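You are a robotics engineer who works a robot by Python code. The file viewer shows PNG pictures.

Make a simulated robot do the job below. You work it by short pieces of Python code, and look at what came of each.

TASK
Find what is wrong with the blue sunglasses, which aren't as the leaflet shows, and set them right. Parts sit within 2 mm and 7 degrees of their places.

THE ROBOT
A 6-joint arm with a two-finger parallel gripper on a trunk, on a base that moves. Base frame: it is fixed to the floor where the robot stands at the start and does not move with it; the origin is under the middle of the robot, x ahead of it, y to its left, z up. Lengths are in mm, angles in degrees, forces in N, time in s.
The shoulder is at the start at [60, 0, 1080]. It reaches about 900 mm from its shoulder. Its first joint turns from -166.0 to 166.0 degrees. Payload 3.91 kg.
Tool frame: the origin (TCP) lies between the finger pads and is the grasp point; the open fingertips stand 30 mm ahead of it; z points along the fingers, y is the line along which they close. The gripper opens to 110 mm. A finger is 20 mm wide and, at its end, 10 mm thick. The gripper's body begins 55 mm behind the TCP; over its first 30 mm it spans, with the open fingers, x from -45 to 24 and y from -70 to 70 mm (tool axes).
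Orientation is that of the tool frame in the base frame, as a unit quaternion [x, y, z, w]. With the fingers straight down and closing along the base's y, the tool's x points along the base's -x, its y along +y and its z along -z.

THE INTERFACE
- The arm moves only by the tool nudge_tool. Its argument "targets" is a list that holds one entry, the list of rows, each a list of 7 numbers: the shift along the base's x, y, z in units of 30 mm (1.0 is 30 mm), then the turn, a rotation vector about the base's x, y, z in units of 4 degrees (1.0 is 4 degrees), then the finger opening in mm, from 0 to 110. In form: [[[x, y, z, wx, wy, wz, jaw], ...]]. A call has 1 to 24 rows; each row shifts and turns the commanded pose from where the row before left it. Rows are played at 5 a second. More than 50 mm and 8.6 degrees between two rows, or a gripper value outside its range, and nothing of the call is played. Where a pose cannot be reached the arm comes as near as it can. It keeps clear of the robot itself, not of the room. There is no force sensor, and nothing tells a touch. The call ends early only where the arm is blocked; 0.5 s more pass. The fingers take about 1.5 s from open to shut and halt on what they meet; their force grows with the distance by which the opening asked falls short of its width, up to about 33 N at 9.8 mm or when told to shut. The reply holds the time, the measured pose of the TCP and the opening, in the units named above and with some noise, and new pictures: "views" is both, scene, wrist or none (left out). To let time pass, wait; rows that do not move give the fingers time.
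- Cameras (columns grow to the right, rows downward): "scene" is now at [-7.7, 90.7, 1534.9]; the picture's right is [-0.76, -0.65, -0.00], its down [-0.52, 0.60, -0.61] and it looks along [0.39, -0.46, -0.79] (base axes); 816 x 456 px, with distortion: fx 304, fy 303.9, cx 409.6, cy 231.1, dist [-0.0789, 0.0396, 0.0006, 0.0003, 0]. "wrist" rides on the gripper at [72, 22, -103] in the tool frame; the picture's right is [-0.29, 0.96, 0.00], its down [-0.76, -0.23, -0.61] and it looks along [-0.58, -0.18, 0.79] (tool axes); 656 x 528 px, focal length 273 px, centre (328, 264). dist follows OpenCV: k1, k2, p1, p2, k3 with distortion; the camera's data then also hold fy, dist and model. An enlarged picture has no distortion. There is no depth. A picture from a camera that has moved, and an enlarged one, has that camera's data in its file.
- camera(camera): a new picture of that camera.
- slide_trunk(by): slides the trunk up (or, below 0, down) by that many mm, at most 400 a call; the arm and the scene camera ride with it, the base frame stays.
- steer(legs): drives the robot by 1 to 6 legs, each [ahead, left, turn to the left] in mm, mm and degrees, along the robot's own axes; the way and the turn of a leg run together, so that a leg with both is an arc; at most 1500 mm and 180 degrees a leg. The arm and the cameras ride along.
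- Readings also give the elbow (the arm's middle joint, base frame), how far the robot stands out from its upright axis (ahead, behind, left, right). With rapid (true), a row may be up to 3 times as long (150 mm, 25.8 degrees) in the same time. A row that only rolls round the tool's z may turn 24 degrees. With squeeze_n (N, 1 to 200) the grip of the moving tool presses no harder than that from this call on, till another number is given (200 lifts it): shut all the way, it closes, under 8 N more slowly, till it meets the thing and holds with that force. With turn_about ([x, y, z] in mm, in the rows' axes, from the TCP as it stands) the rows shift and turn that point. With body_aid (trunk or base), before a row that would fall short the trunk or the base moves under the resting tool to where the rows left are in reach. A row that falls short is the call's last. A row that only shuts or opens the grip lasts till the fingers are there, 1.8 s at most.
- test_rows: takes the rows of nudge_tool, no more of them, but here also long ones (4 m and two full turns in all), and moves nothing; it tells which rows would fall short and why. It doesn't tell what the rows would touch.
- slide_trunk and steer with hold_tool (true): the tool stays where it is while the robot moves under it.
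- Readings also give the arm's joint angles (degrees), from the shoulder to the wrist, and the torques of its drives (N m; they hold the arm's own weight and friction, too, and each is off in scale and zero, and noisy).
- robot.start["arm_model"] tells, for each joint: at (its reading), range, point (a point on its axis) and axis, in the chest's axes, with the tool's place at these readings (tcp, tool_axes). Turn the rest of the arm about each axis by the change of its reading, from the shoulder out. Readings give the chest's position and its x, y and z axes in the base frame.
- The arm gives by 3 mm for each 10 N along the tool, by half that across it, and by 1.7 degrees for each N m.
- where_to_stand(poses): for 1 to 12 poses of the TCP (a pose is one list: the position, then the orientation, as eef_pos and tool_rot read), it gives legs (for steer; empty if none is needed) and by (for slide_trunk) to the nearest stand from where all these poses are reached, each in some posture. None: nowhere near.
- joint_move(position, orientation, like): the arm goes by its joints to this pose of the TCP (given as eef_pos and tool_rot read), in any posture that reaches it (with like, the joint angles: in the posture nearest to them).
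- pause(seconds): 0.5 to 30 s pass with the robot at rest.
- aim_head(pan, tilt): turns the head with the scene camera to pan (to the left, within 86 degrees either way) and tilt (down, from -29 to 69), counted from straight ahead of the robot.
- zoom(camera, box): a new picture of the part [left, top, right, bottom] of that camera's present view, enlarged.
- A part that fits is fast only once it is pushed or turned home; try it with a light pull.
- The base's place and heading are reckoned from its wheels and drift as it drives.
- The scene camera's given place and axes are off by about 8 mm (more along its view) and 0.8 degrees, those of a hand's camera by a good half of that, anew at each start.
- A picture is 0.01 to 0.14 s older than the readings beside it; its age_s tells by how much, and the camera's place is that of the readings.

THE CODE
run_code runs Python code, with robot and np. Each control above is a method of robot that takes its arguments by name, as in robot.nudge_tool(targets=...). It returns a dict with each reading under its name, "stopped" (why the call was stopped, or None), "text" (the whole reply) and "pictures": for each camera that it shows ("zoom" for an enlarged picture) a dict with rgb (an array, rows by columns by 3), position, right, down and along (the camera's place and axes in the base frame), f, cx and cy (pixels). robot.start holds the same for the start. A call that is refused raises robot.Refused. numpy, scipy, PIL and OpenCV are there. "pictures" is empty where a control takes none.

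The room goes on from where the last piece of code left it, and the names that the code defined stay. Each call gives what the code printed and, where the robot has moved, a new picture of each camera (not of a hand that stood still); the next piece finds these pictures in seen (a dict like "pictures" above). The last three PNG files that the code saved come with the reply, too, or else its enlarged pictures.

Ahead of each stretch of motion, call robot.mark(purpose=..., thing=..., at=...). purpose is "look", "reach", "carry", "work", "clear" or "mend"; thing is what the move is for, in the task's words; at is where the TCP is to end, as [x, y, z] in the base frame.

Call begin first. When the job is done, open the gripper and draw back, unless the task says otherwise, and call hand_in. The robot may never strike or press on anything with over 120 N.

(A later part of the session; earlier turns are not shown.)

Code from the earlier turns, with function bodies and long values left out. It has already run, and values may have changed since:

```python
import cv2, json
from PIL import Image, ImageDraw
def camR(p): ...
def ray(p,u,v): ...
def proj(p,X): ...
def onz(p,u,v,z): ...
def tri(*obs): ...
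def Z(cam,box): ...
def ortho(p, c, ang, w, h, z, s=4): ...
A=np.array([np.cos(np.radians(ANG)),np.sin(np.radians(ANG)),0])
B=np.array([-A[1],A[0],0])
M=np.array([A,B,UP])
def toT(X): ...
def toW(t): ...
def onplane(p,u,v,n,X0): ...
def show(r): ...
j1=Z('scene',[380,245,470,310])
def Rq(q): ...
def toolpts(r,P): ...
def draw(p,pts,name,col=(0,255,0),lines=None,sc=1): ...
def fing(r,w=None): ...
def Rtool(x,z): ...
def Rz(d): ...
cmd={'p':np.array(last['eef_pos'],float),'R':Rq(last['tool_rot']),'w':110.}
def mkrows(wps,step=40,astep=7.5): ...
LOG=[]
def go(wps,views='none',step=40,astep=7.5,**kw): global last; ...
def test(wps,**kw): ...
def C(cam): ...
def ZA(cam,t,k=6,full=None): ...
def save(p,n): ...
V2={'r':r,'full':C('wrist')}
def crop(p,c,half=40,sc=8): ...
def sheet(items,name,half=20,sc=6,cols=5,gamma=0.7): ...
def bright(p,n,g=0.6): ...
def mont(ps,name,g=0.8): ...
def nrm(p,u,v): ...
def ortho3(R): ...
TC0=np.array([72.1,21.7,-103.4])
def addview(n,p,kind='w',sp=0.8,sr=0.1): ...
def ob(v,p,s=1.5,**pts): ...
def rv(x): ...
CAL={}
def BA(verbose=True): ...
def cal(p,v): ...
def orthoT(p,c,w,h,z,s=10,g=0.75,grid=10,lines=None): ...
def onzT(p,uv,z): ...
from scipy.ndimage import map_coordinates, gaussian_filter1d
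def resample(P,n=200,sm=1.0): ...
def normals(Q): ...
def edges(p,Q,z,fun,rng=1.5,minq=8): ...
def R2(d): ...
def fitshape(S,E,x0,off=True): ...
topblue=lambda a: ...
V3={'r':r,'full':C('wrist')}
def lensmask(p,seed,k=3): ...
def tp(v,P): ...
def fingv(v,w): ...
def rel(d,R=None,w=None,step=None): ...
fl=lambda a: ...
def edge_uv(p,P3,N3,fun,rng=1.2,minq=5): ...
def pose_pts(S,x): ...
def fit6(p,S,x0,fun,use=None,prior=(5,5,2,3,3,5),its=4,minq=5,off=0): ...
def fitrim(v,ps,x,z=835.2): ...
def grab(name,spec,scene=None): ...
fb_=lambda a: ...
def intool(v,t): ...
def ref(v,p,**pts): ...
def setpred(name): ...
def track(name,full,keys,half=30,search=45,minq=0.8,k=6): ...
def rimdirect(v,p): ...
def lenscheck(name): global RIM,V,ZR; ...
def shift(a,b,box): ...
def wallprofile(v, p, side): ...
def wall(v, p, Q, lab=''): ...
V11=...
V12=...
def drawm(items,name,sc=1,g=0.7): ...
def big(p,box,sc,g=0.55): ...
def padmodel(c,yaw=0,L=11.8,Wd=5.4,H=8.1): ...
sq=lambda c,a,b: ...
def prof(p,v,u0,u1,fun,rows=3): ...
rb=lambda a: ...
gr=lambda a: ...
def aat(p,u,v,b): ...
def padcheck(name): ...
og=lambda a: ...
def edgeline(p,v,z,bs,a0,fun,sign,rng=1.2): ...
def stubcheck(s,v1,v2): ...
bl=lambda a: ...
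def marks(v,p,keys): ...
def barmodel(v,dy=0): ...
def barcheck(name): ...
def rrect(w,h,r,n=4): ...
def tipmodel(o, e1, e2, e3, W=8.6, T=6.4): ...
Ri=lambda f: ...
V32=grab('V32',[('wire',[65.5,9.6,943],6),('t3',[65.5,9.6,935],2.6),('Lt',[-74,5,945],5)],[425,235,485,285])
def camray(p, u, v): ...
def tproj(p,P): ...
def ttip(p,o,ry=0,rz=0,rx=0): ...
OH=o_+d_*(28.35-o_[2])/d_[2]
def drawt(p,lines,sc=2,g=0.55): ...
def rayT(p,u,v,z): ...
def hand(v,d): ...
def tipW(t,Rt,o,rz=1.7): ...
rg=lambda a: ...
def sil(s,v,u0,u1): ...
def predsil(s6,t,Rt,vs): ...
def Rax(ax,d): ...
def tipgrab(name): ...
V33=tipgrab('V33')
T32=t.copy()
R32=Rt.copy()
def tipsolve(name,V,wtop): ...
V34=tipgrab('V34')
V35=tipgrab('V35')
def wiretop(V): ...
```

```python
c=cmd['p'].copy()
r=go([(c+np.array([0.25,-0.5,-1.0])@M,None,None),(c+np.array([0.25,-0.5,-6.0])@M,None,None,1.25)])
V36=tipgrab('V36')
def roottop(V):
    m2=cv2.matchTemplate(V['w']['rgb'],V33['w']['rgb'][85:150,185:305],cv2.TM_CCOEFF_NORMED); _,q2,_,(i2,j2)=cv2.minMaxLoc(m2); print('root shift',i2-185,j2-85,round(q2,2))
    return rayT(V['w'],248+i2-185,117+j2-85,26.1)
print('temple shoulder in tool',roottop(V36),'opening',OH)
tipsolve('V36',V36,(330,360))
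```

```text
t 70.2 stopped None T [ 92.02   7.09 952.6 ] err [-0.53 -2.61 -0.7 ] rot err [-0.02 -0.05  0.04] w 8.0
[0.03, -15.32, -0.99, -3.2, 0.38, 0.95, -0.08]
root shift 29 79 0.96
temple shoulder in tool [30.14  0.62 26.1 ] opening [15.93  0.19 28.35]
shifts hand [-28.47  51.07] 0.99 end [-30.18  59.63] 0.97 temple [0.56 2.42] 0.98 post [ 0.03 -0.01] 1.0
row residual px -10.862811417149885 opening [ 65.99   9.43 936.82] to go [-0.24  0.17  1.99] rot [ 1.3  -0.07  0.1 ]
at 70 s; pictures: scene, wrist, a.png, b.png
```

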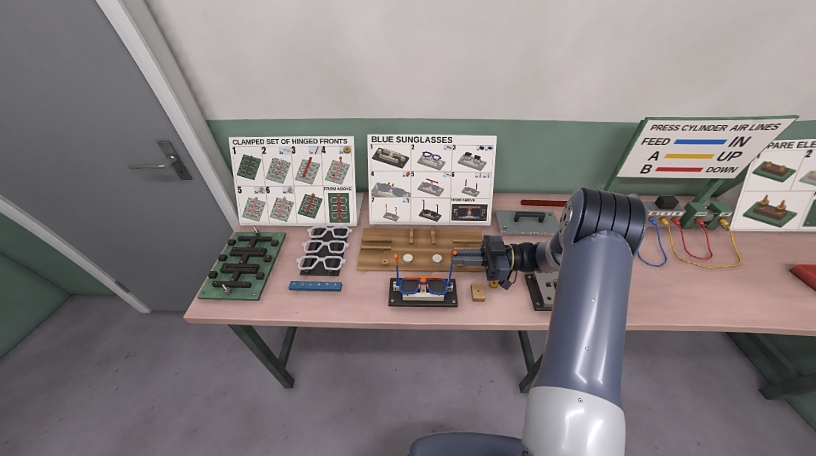

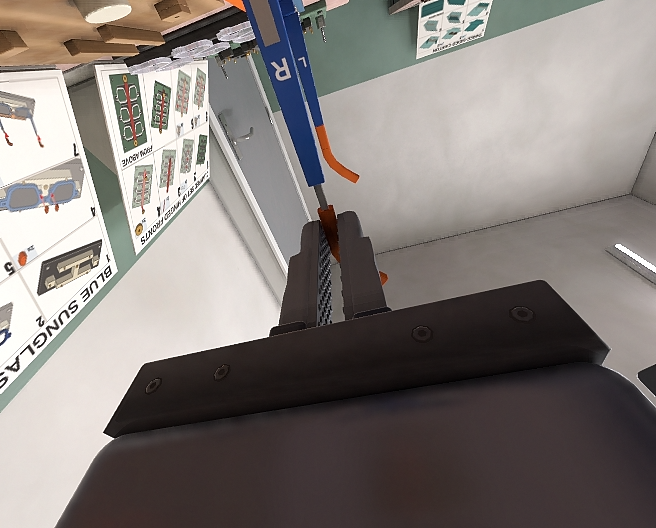

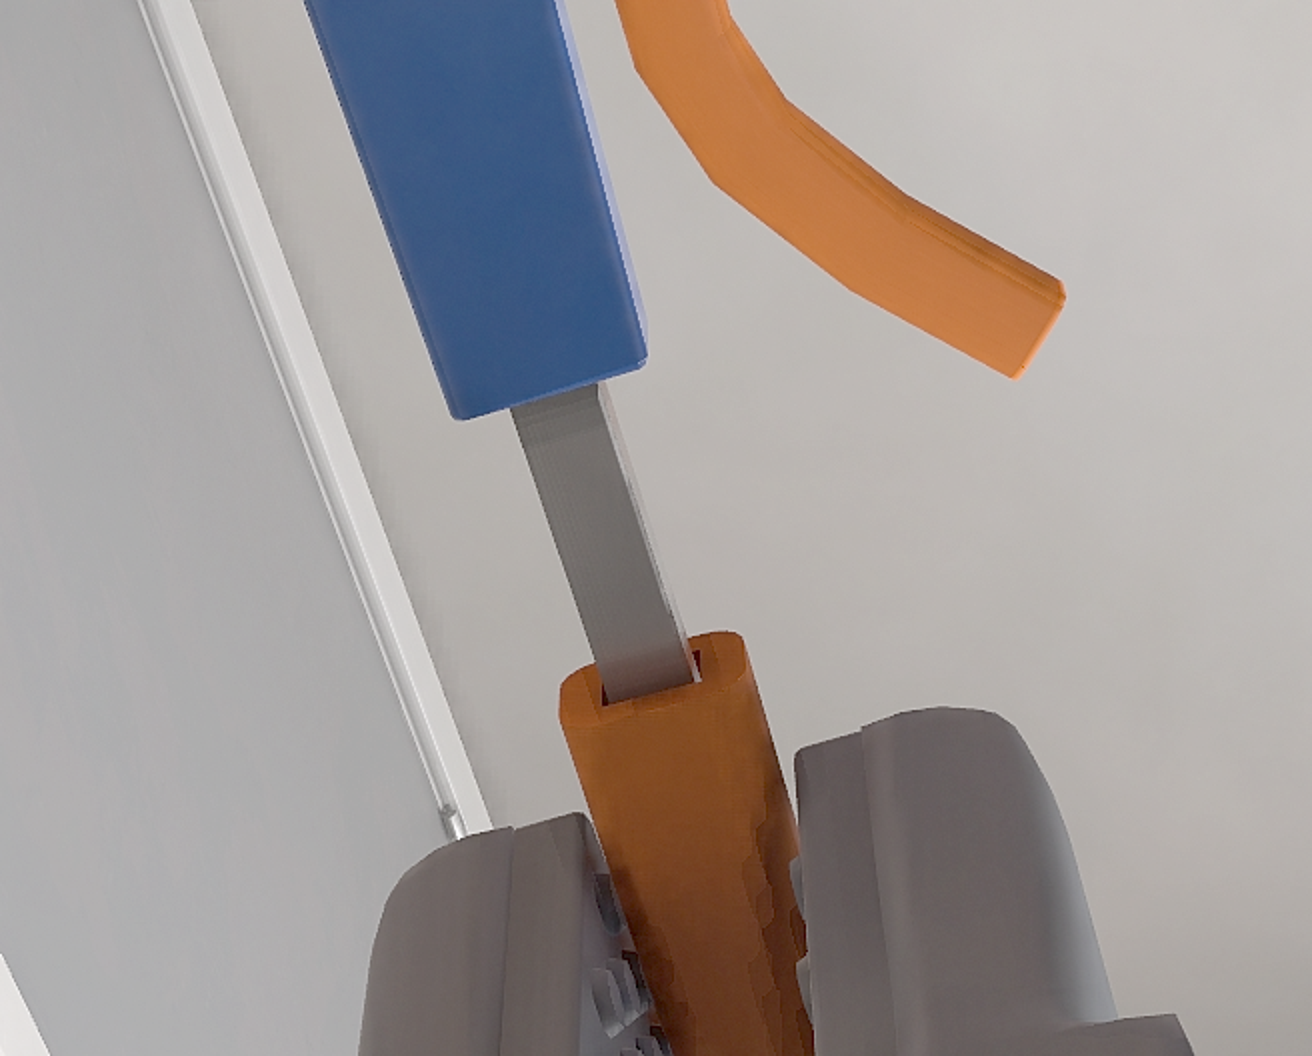

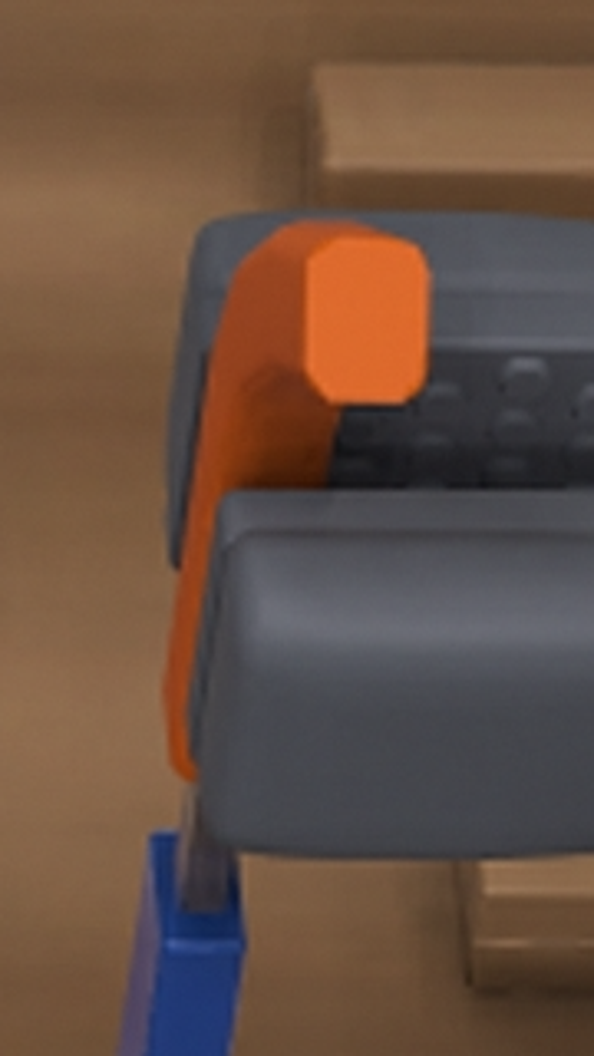

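```python
robot.mark(purpose='work',thing='right tip (push home)',at=(cmd['p']-[0,0,14.5]).tolist())
r=go([rel([-0.1,0.3,-15],step=1.9),(None,None,None)])
V37=tipgrab('V37')
print('temple shoulder in tool',roottop(V37),'opening',OH)
```

```text
t 72.1 stopped None T [ 93.12   8.12 940.5 ] err [ 0.67 -1.88  2.2 ] rot err [-0.02  0.14 -0.03] w 8.0
[-0.08, -13.51, -0.72, -2.6, -0.21, -0.05, 0.0]
root shift 87 232 0.56
temple shoulder in tool [15.8   1.01 26.1 ] opening [15.93  0.19 28.35]
at 72 s; pictures: scene, wrist, a.png, b.png
```

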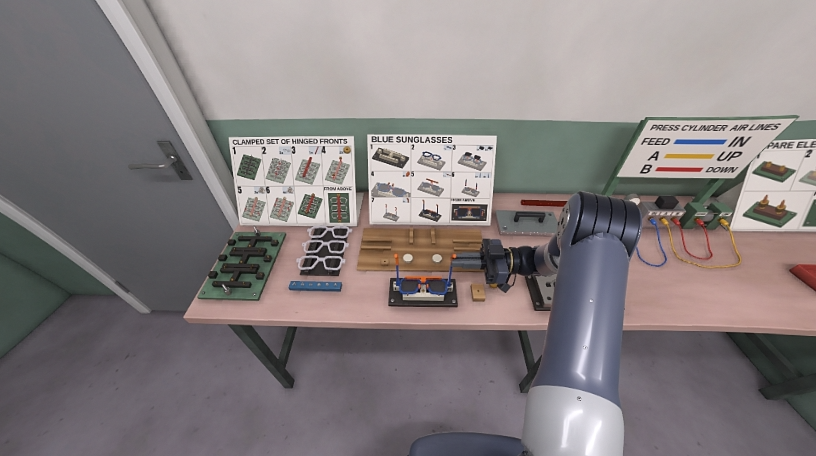

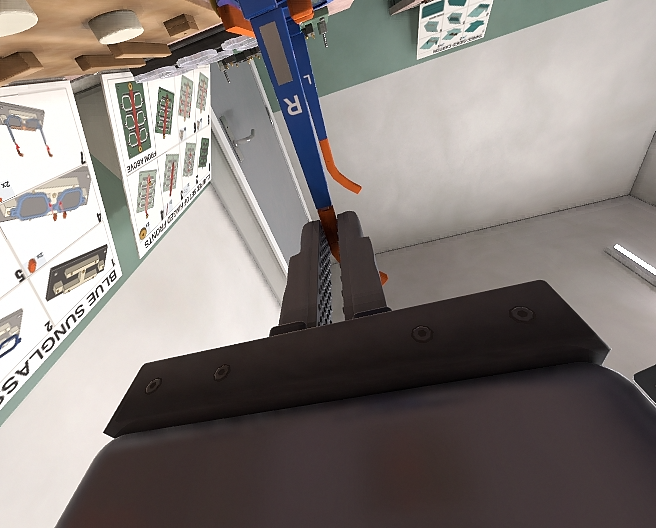

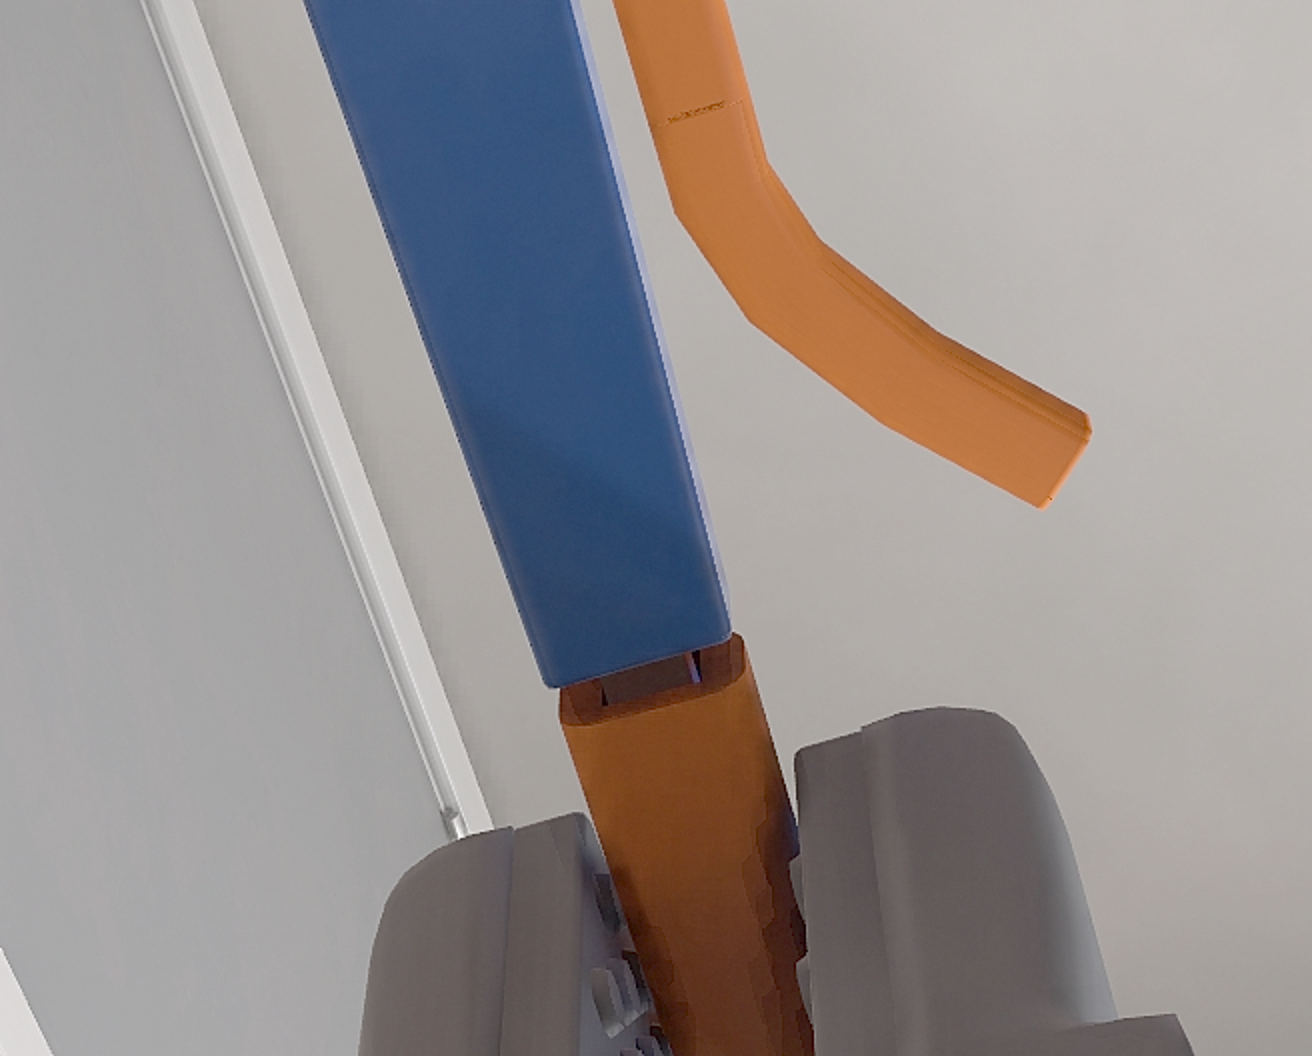

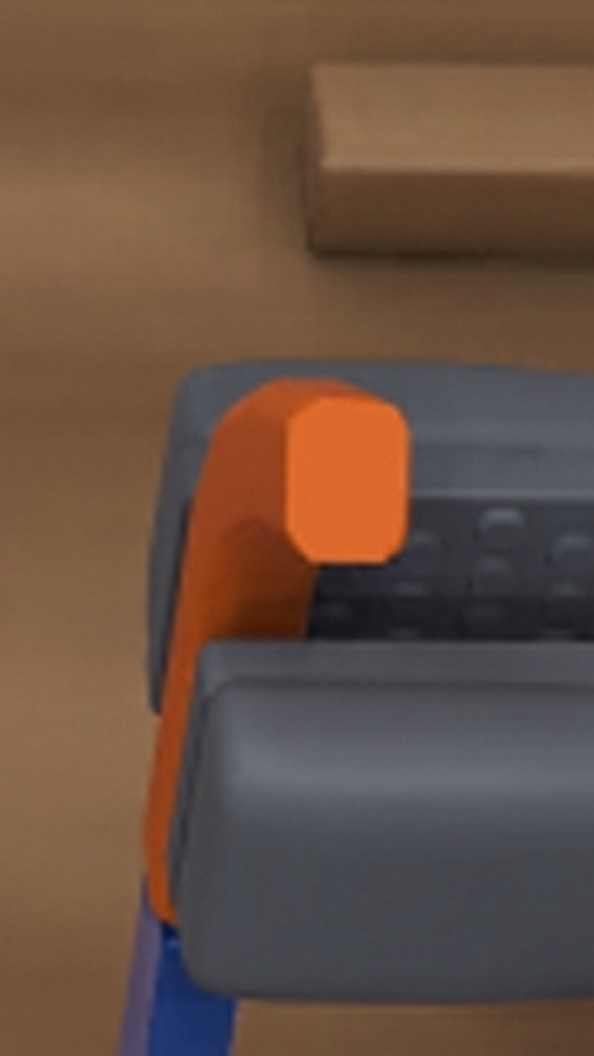

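```python
r=go([rel([0,0,-6],step=1.2),(None,None,None)])
V38=tipgrab('V38')
```

```text
t 73.4 stopped None T [ 93.73   7.84 937.4 ] err [ 1.28 -2.16  5.1 ] rot err [ 0.33  0.87 -0.03] w 8.0
[-0.1, -9.81, -0.76, -0.92, -1.45, -2.39, 0.02]
at 73 s; pictures: scene, wrist, a.png, b.png
```

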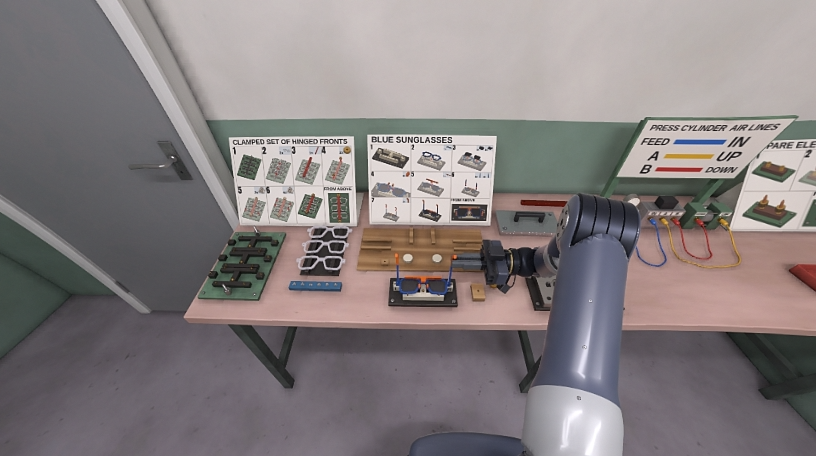

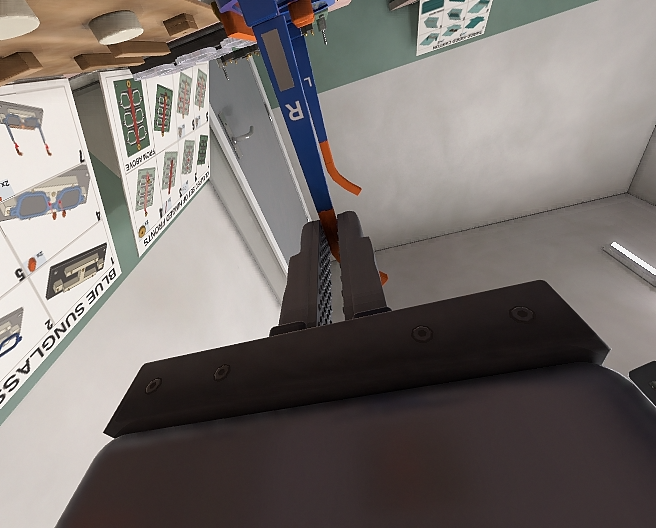

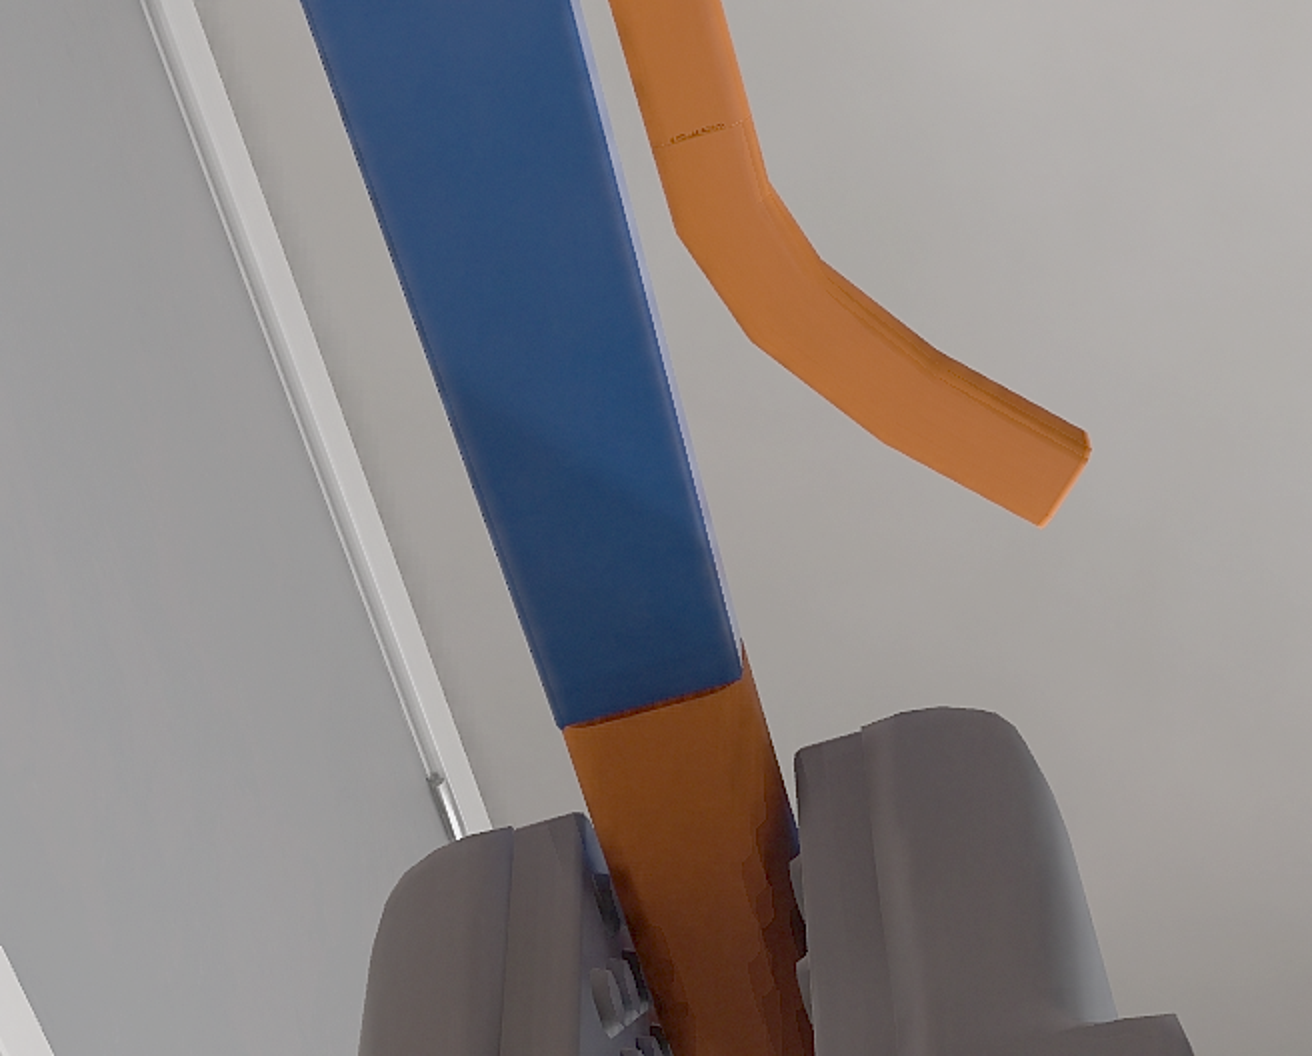

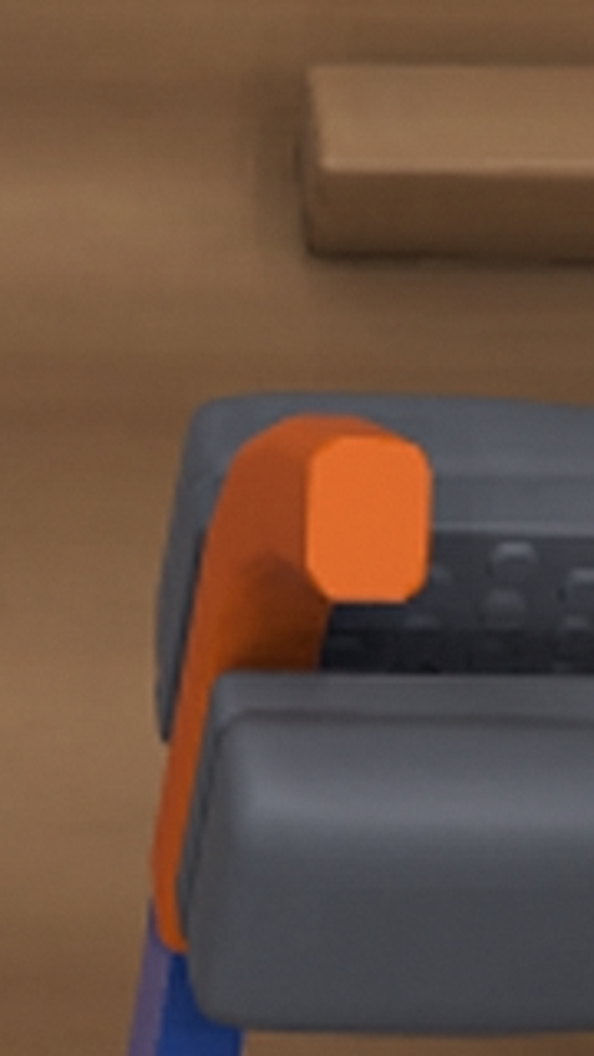

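```python
sb=Z('scene',[385,250,470,305])
r=go([rel([0,0,8.6],step=2.2),(None,None,None)])
V39=tipgrab('V39'); sa=Z('scene',[385,250,470,305])
Image.fromarray(np.vstack([sb['rgb'],sa['rgb']])).save('b.png')
```

```text
t 74.5 stopped None T [ 92.2    8.92 941.6 ] err [-0.25 -1.08  0.7 ] rot err [-0.09 -0.19 -0.11] w 8.0
[-0.04, -15.9, -0.75, -3.07, 0.48, 1.05, -0.04]
at 75 s; pictures: scene, wrist, a.png, b.png
```

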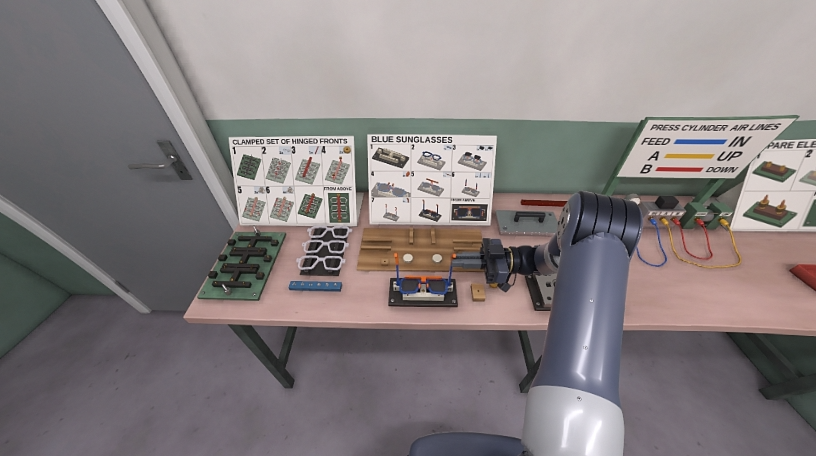

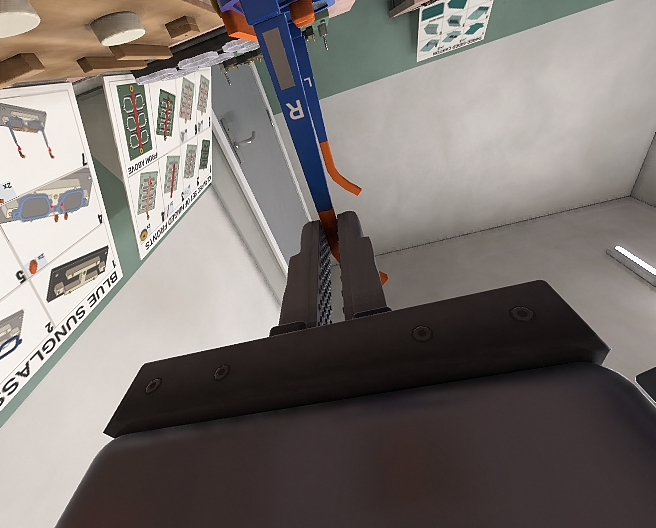

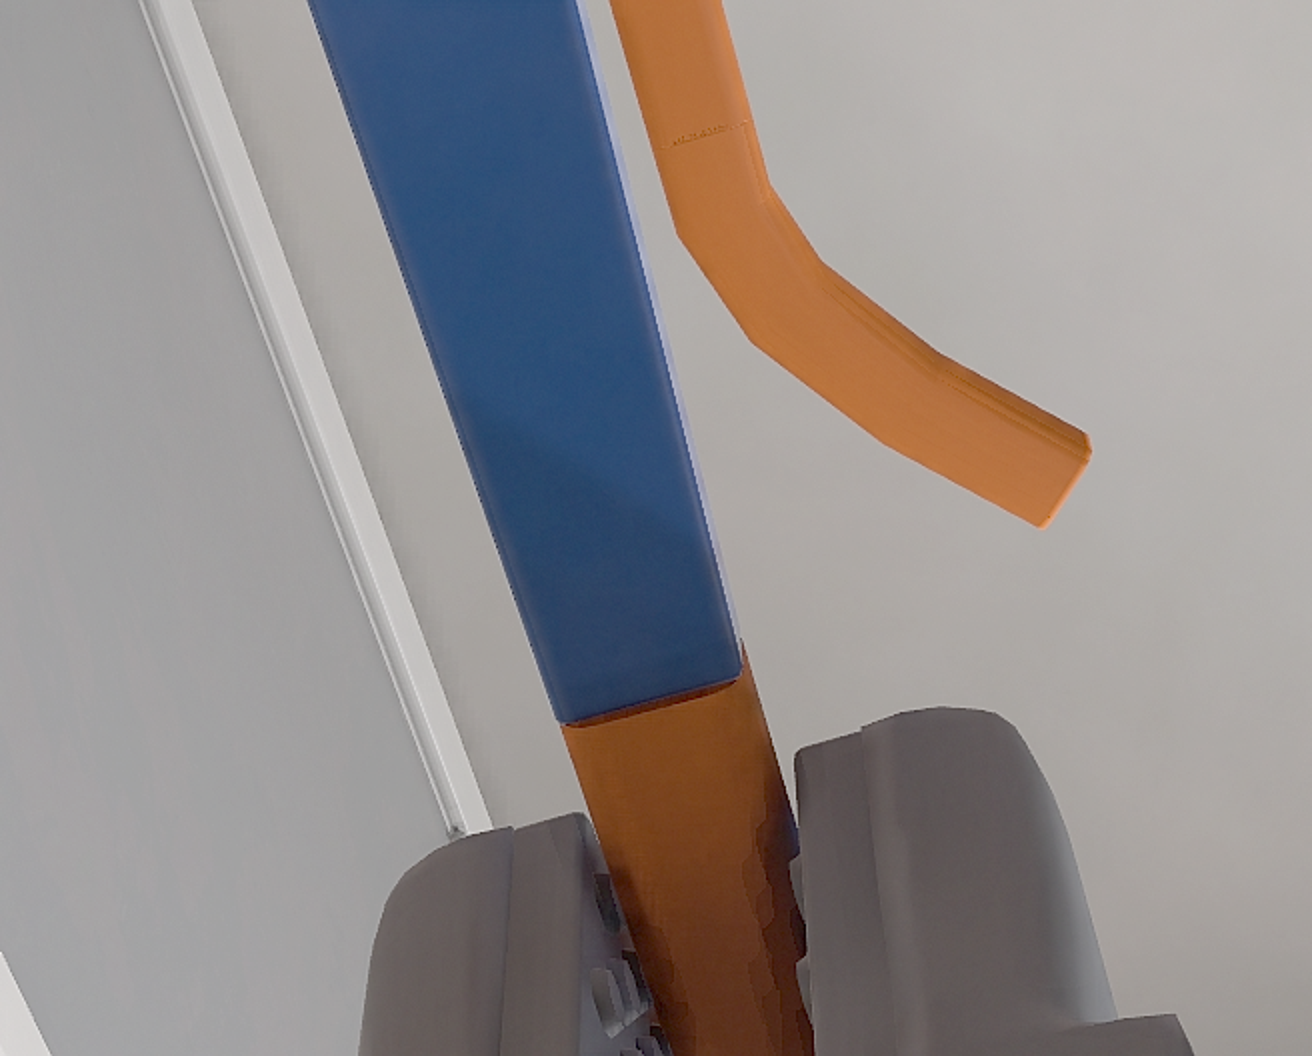

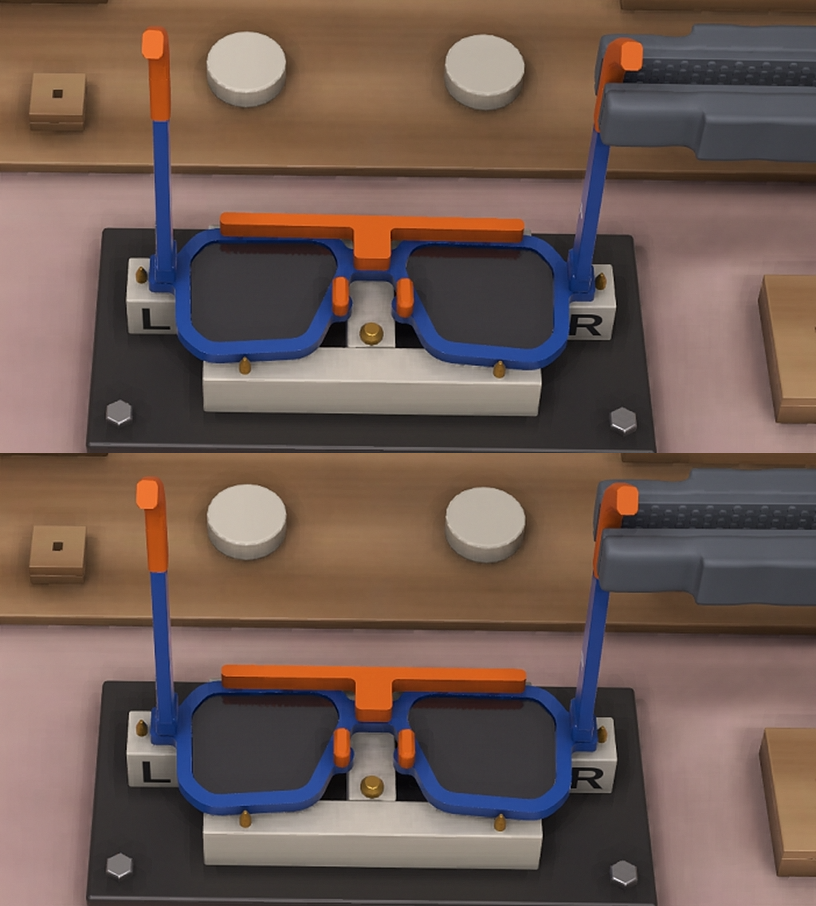

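```python
c=cmd['p'].copy()
robot.mark(purpose='clear',thing='right tip',at=(c+np.array([95,-15,55])@M).tolist())
r=go([(c+np.array([0,0,-4])@M,None,None,1.4),(None,None,None),(None,None,22),(None,None,22),(c+np.array([14,0,-4])@M,None,24,7),(c+np.array([45,-3,12])@M,None,45,20),(c+np.array([95,-15,55])@M,None,70,30)],squeeze_n=200)
f1=Z('scene',[380,240,470,310]); f2=Z('scene',[398,268,452,302]); f3=Z('scene',[190,190,640,330])
```

```text
t 77.7 stopped None T [186.86  -6.78 994.4 ] err [-0.59 -1.78 -1.5 ] rot err [ 0.02 -0.15 -0.22] w 70.4
at 78 s; pictures: scene, wrist, 452_zoom.png, 453_zoom.png, 454_zoom.png
```

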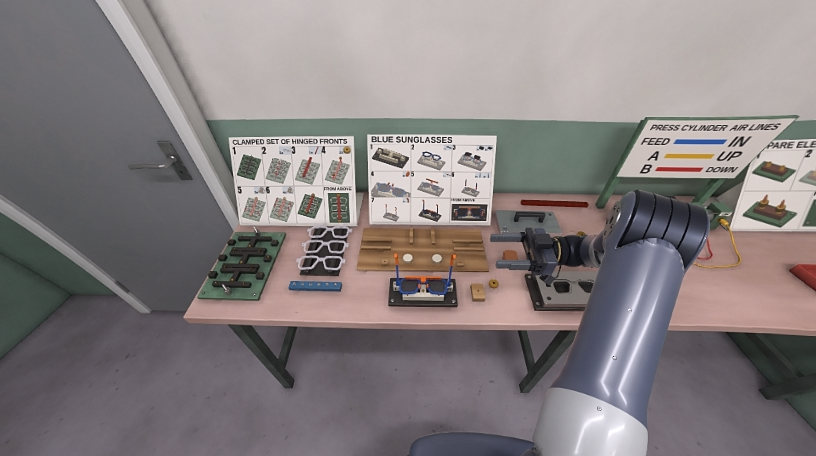

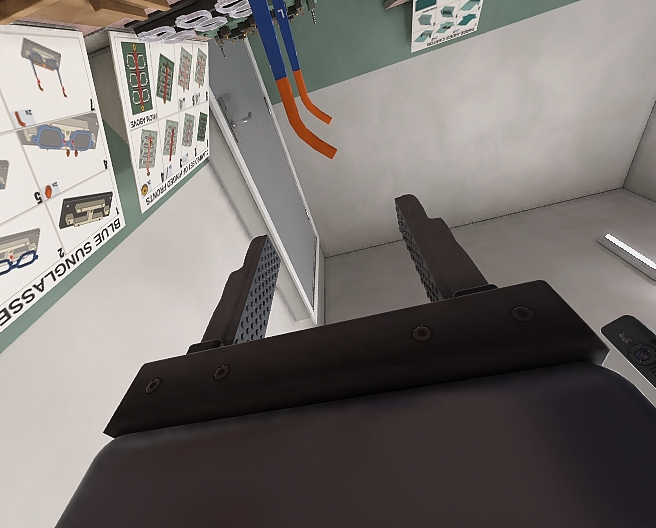

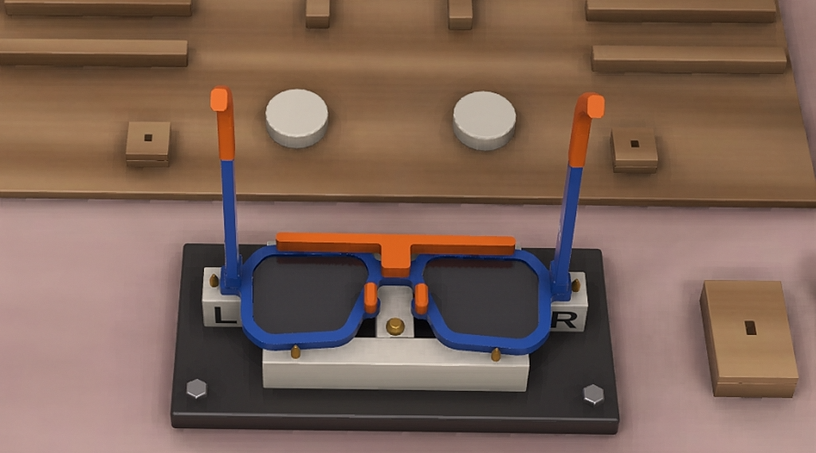

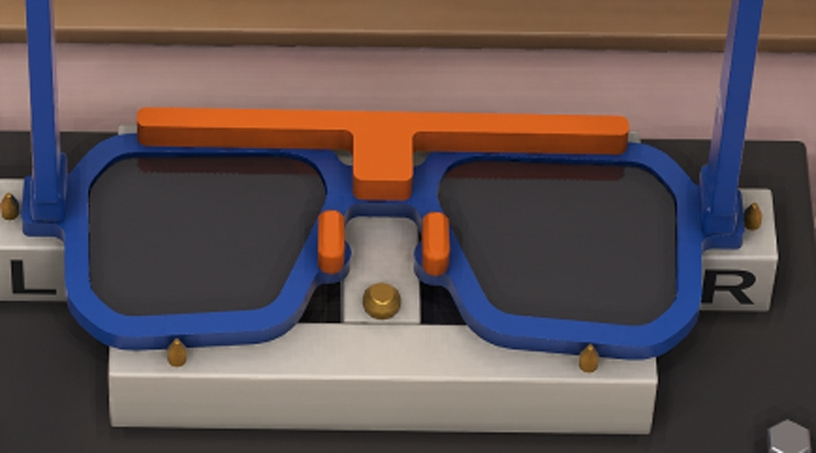

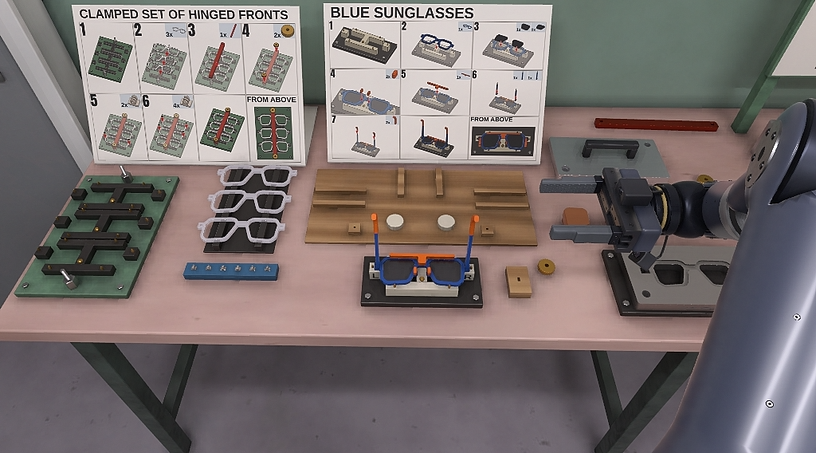

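```python
jf=Z('scene',[380,245,470,310])
boxes=dict(boltL=(160,365,200,400),boltR=(588,370,628,405),Lrim=(226,295,275,340),Rrim=(515,305,566,346),Ltip=(190,50,228,100),Lhinge=(205,245,232,285),Rhinge=(558,250,585,290))
print({k:np.round(shift(j1,jf,bx),1).tolist() for k,bx in boxes.items()})
c_=cal(jf,'S')
for n,box in dict(L=(185,45,235,150),R=(560,50,630,160)).items():
    a=jf['rgb'][box[1]:box[3],box[0]:box[2]].astype(int); m=(a[...,0]-a[...,1]>65); vv,uu=np.nonzero(m)
    lo=vv.max(); print(n,'lower end',toT(onplane(c_,uu[vv>lo-3].mean()+box[0],lo+box[1],B,toW([0,5.3,0]))))
wz=Z('wrist',[255,55,365,165]); bright(wz,'a.png',0.7); bright(jf,'b.png',0.9)
```

```text
{'boltL': [-0.8, 0.6], 'boltR': [-0.5, 0.6], 'Lrim': [-0.6, 0.6], 'Rrim': [-0.7, 1.8], 'Ltip': [-0.4, 0.8], 'Lhinge': [0.2, 0.6], 'Rhinge': [0.2, 1.8]}
L lower end [-74.79   5.3  923.07]
R lower end [ 65.72   5.3  920.22]
at 78 s; pictures: a.png, b.png
```

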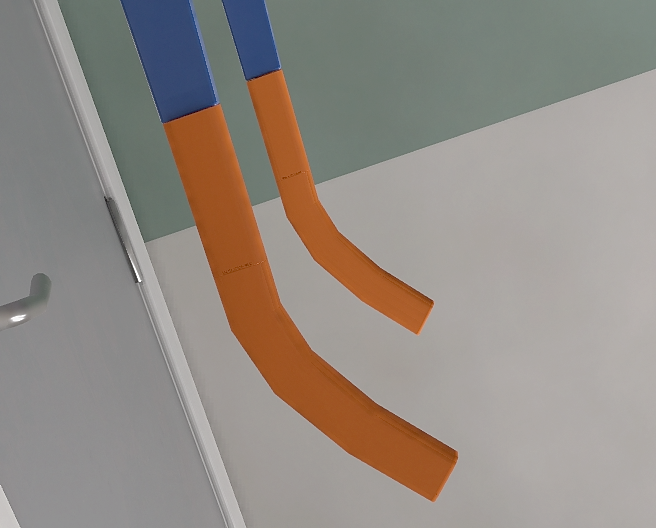

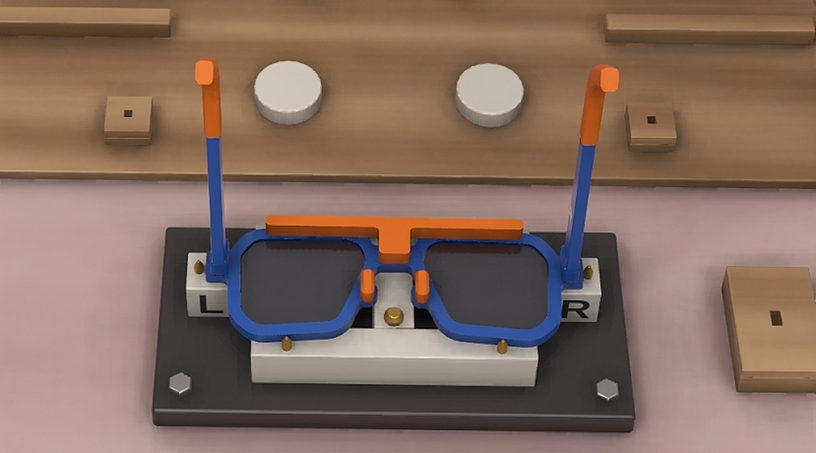

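```python
def wcam(p,t,Rt):
    q=dict(p); q['position']=t+Rt@(TC0+CAL['dt']); q['right'],q['down'],q['along']=CAL['RC']@Rt.T; return q
p=wcam(V32['Lt'],T32,R32)
for n,uv,a in (('L shoulder',(255,165),-71.9),('L shoulder',(297,149),-71.9),('R shoulder',(197,405),67.9),('R shoulder',(274,382),67.9)):
    print(n,toT(onplane(p,*uv,A,toW([a,0,0]))))
# head camera, both temples, same features
for nm,pic in(('start',j1),('end',jf)):
    c_=cal(pic,'S')
    for n,u0,u1,a,b in(('L',209,218,-74.2,6.0),('R',584,591,65.7,5.0)):
        f=rb(pic['rgb'][120:160,u0:u1].astype(float)).mean(1); g=gaussian_filter1d(f,1,order=1); k=np.argmin(g); print(nm,n,120+k,toT(onplane(c_,(u0+u1)/2,120+k,B,toW([0,b,0]))))
Image.fromarray(np.hstack([big(V11['pinTL'],(440,380,656,528),3,0.6),big(V2['R'],(30,10,246,158),3,0.6)])).save('a.png')
Image.fromarray(np.hstack([big(V12['jig'],(230,130,446,290),3,0.6),big(V3['R'],(330,0,546,160),3,0.6)])).save('b.png')
h1=Z('scene',[388,275,412,299]); h2=Z('scene',[436,275,460,299])
Image.fromarray(np.hstack([big(h1,(180,0,640,453),1,0.7),big(h2,(180,0,640,453),1,0.7)])).save('c.png')
```

```text
L shoulder [-71.9   14.6  920.37]
L shoulder [-71.9    6.73 920.27]
R shoulder [ 67.9   13.54 920.47]
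R shoulder [ 67.9    5.86 920.69]
start L 136 [-74.35   6.   922.21]
start R 137 [ 64.6    5.   924.71]
end L 137 [-74.37   6.   921.62]
end R 145 [ 65.04   5.   920.  ]
at 78 s; pictures: a.png, b.png, c.png
```

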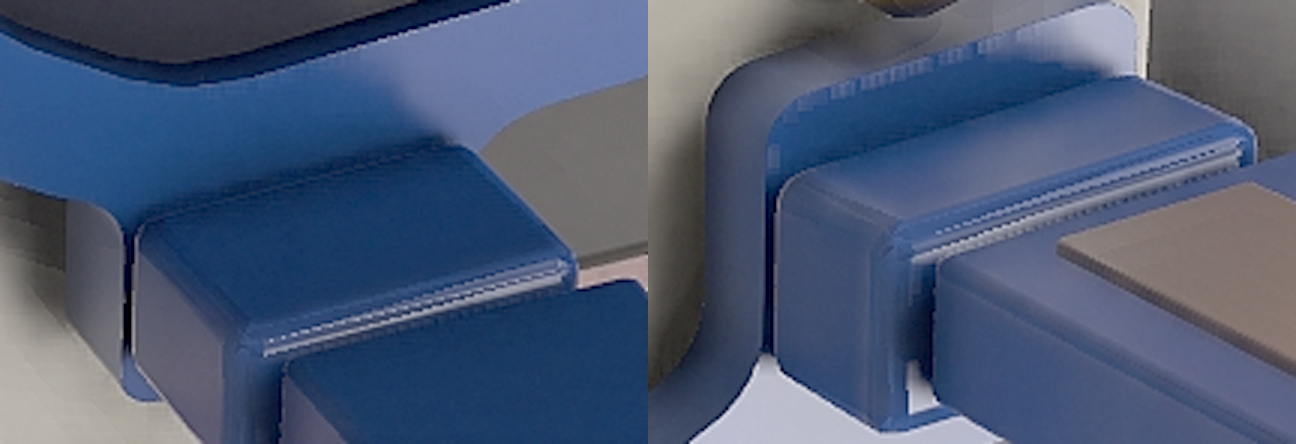

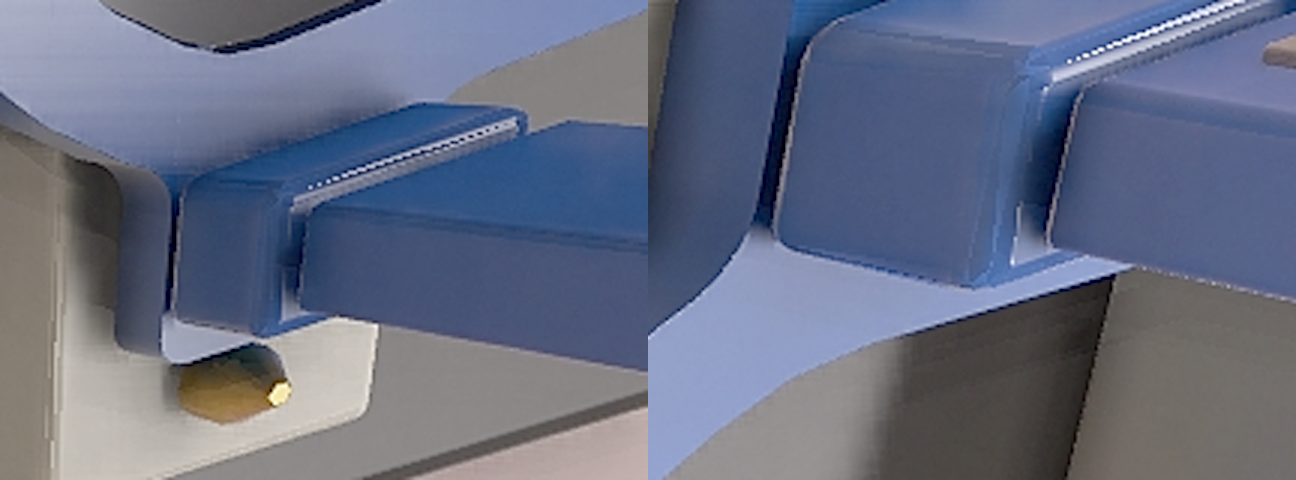

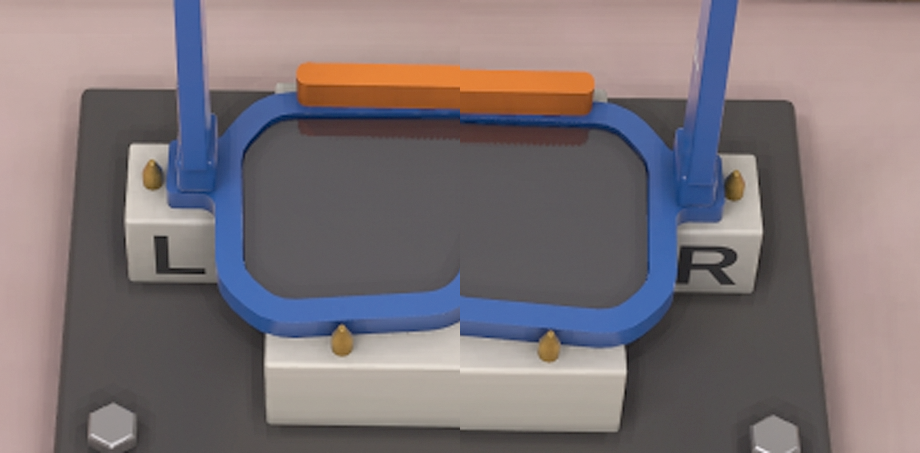

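Request:
hand_in()

```text
Handed in.
```

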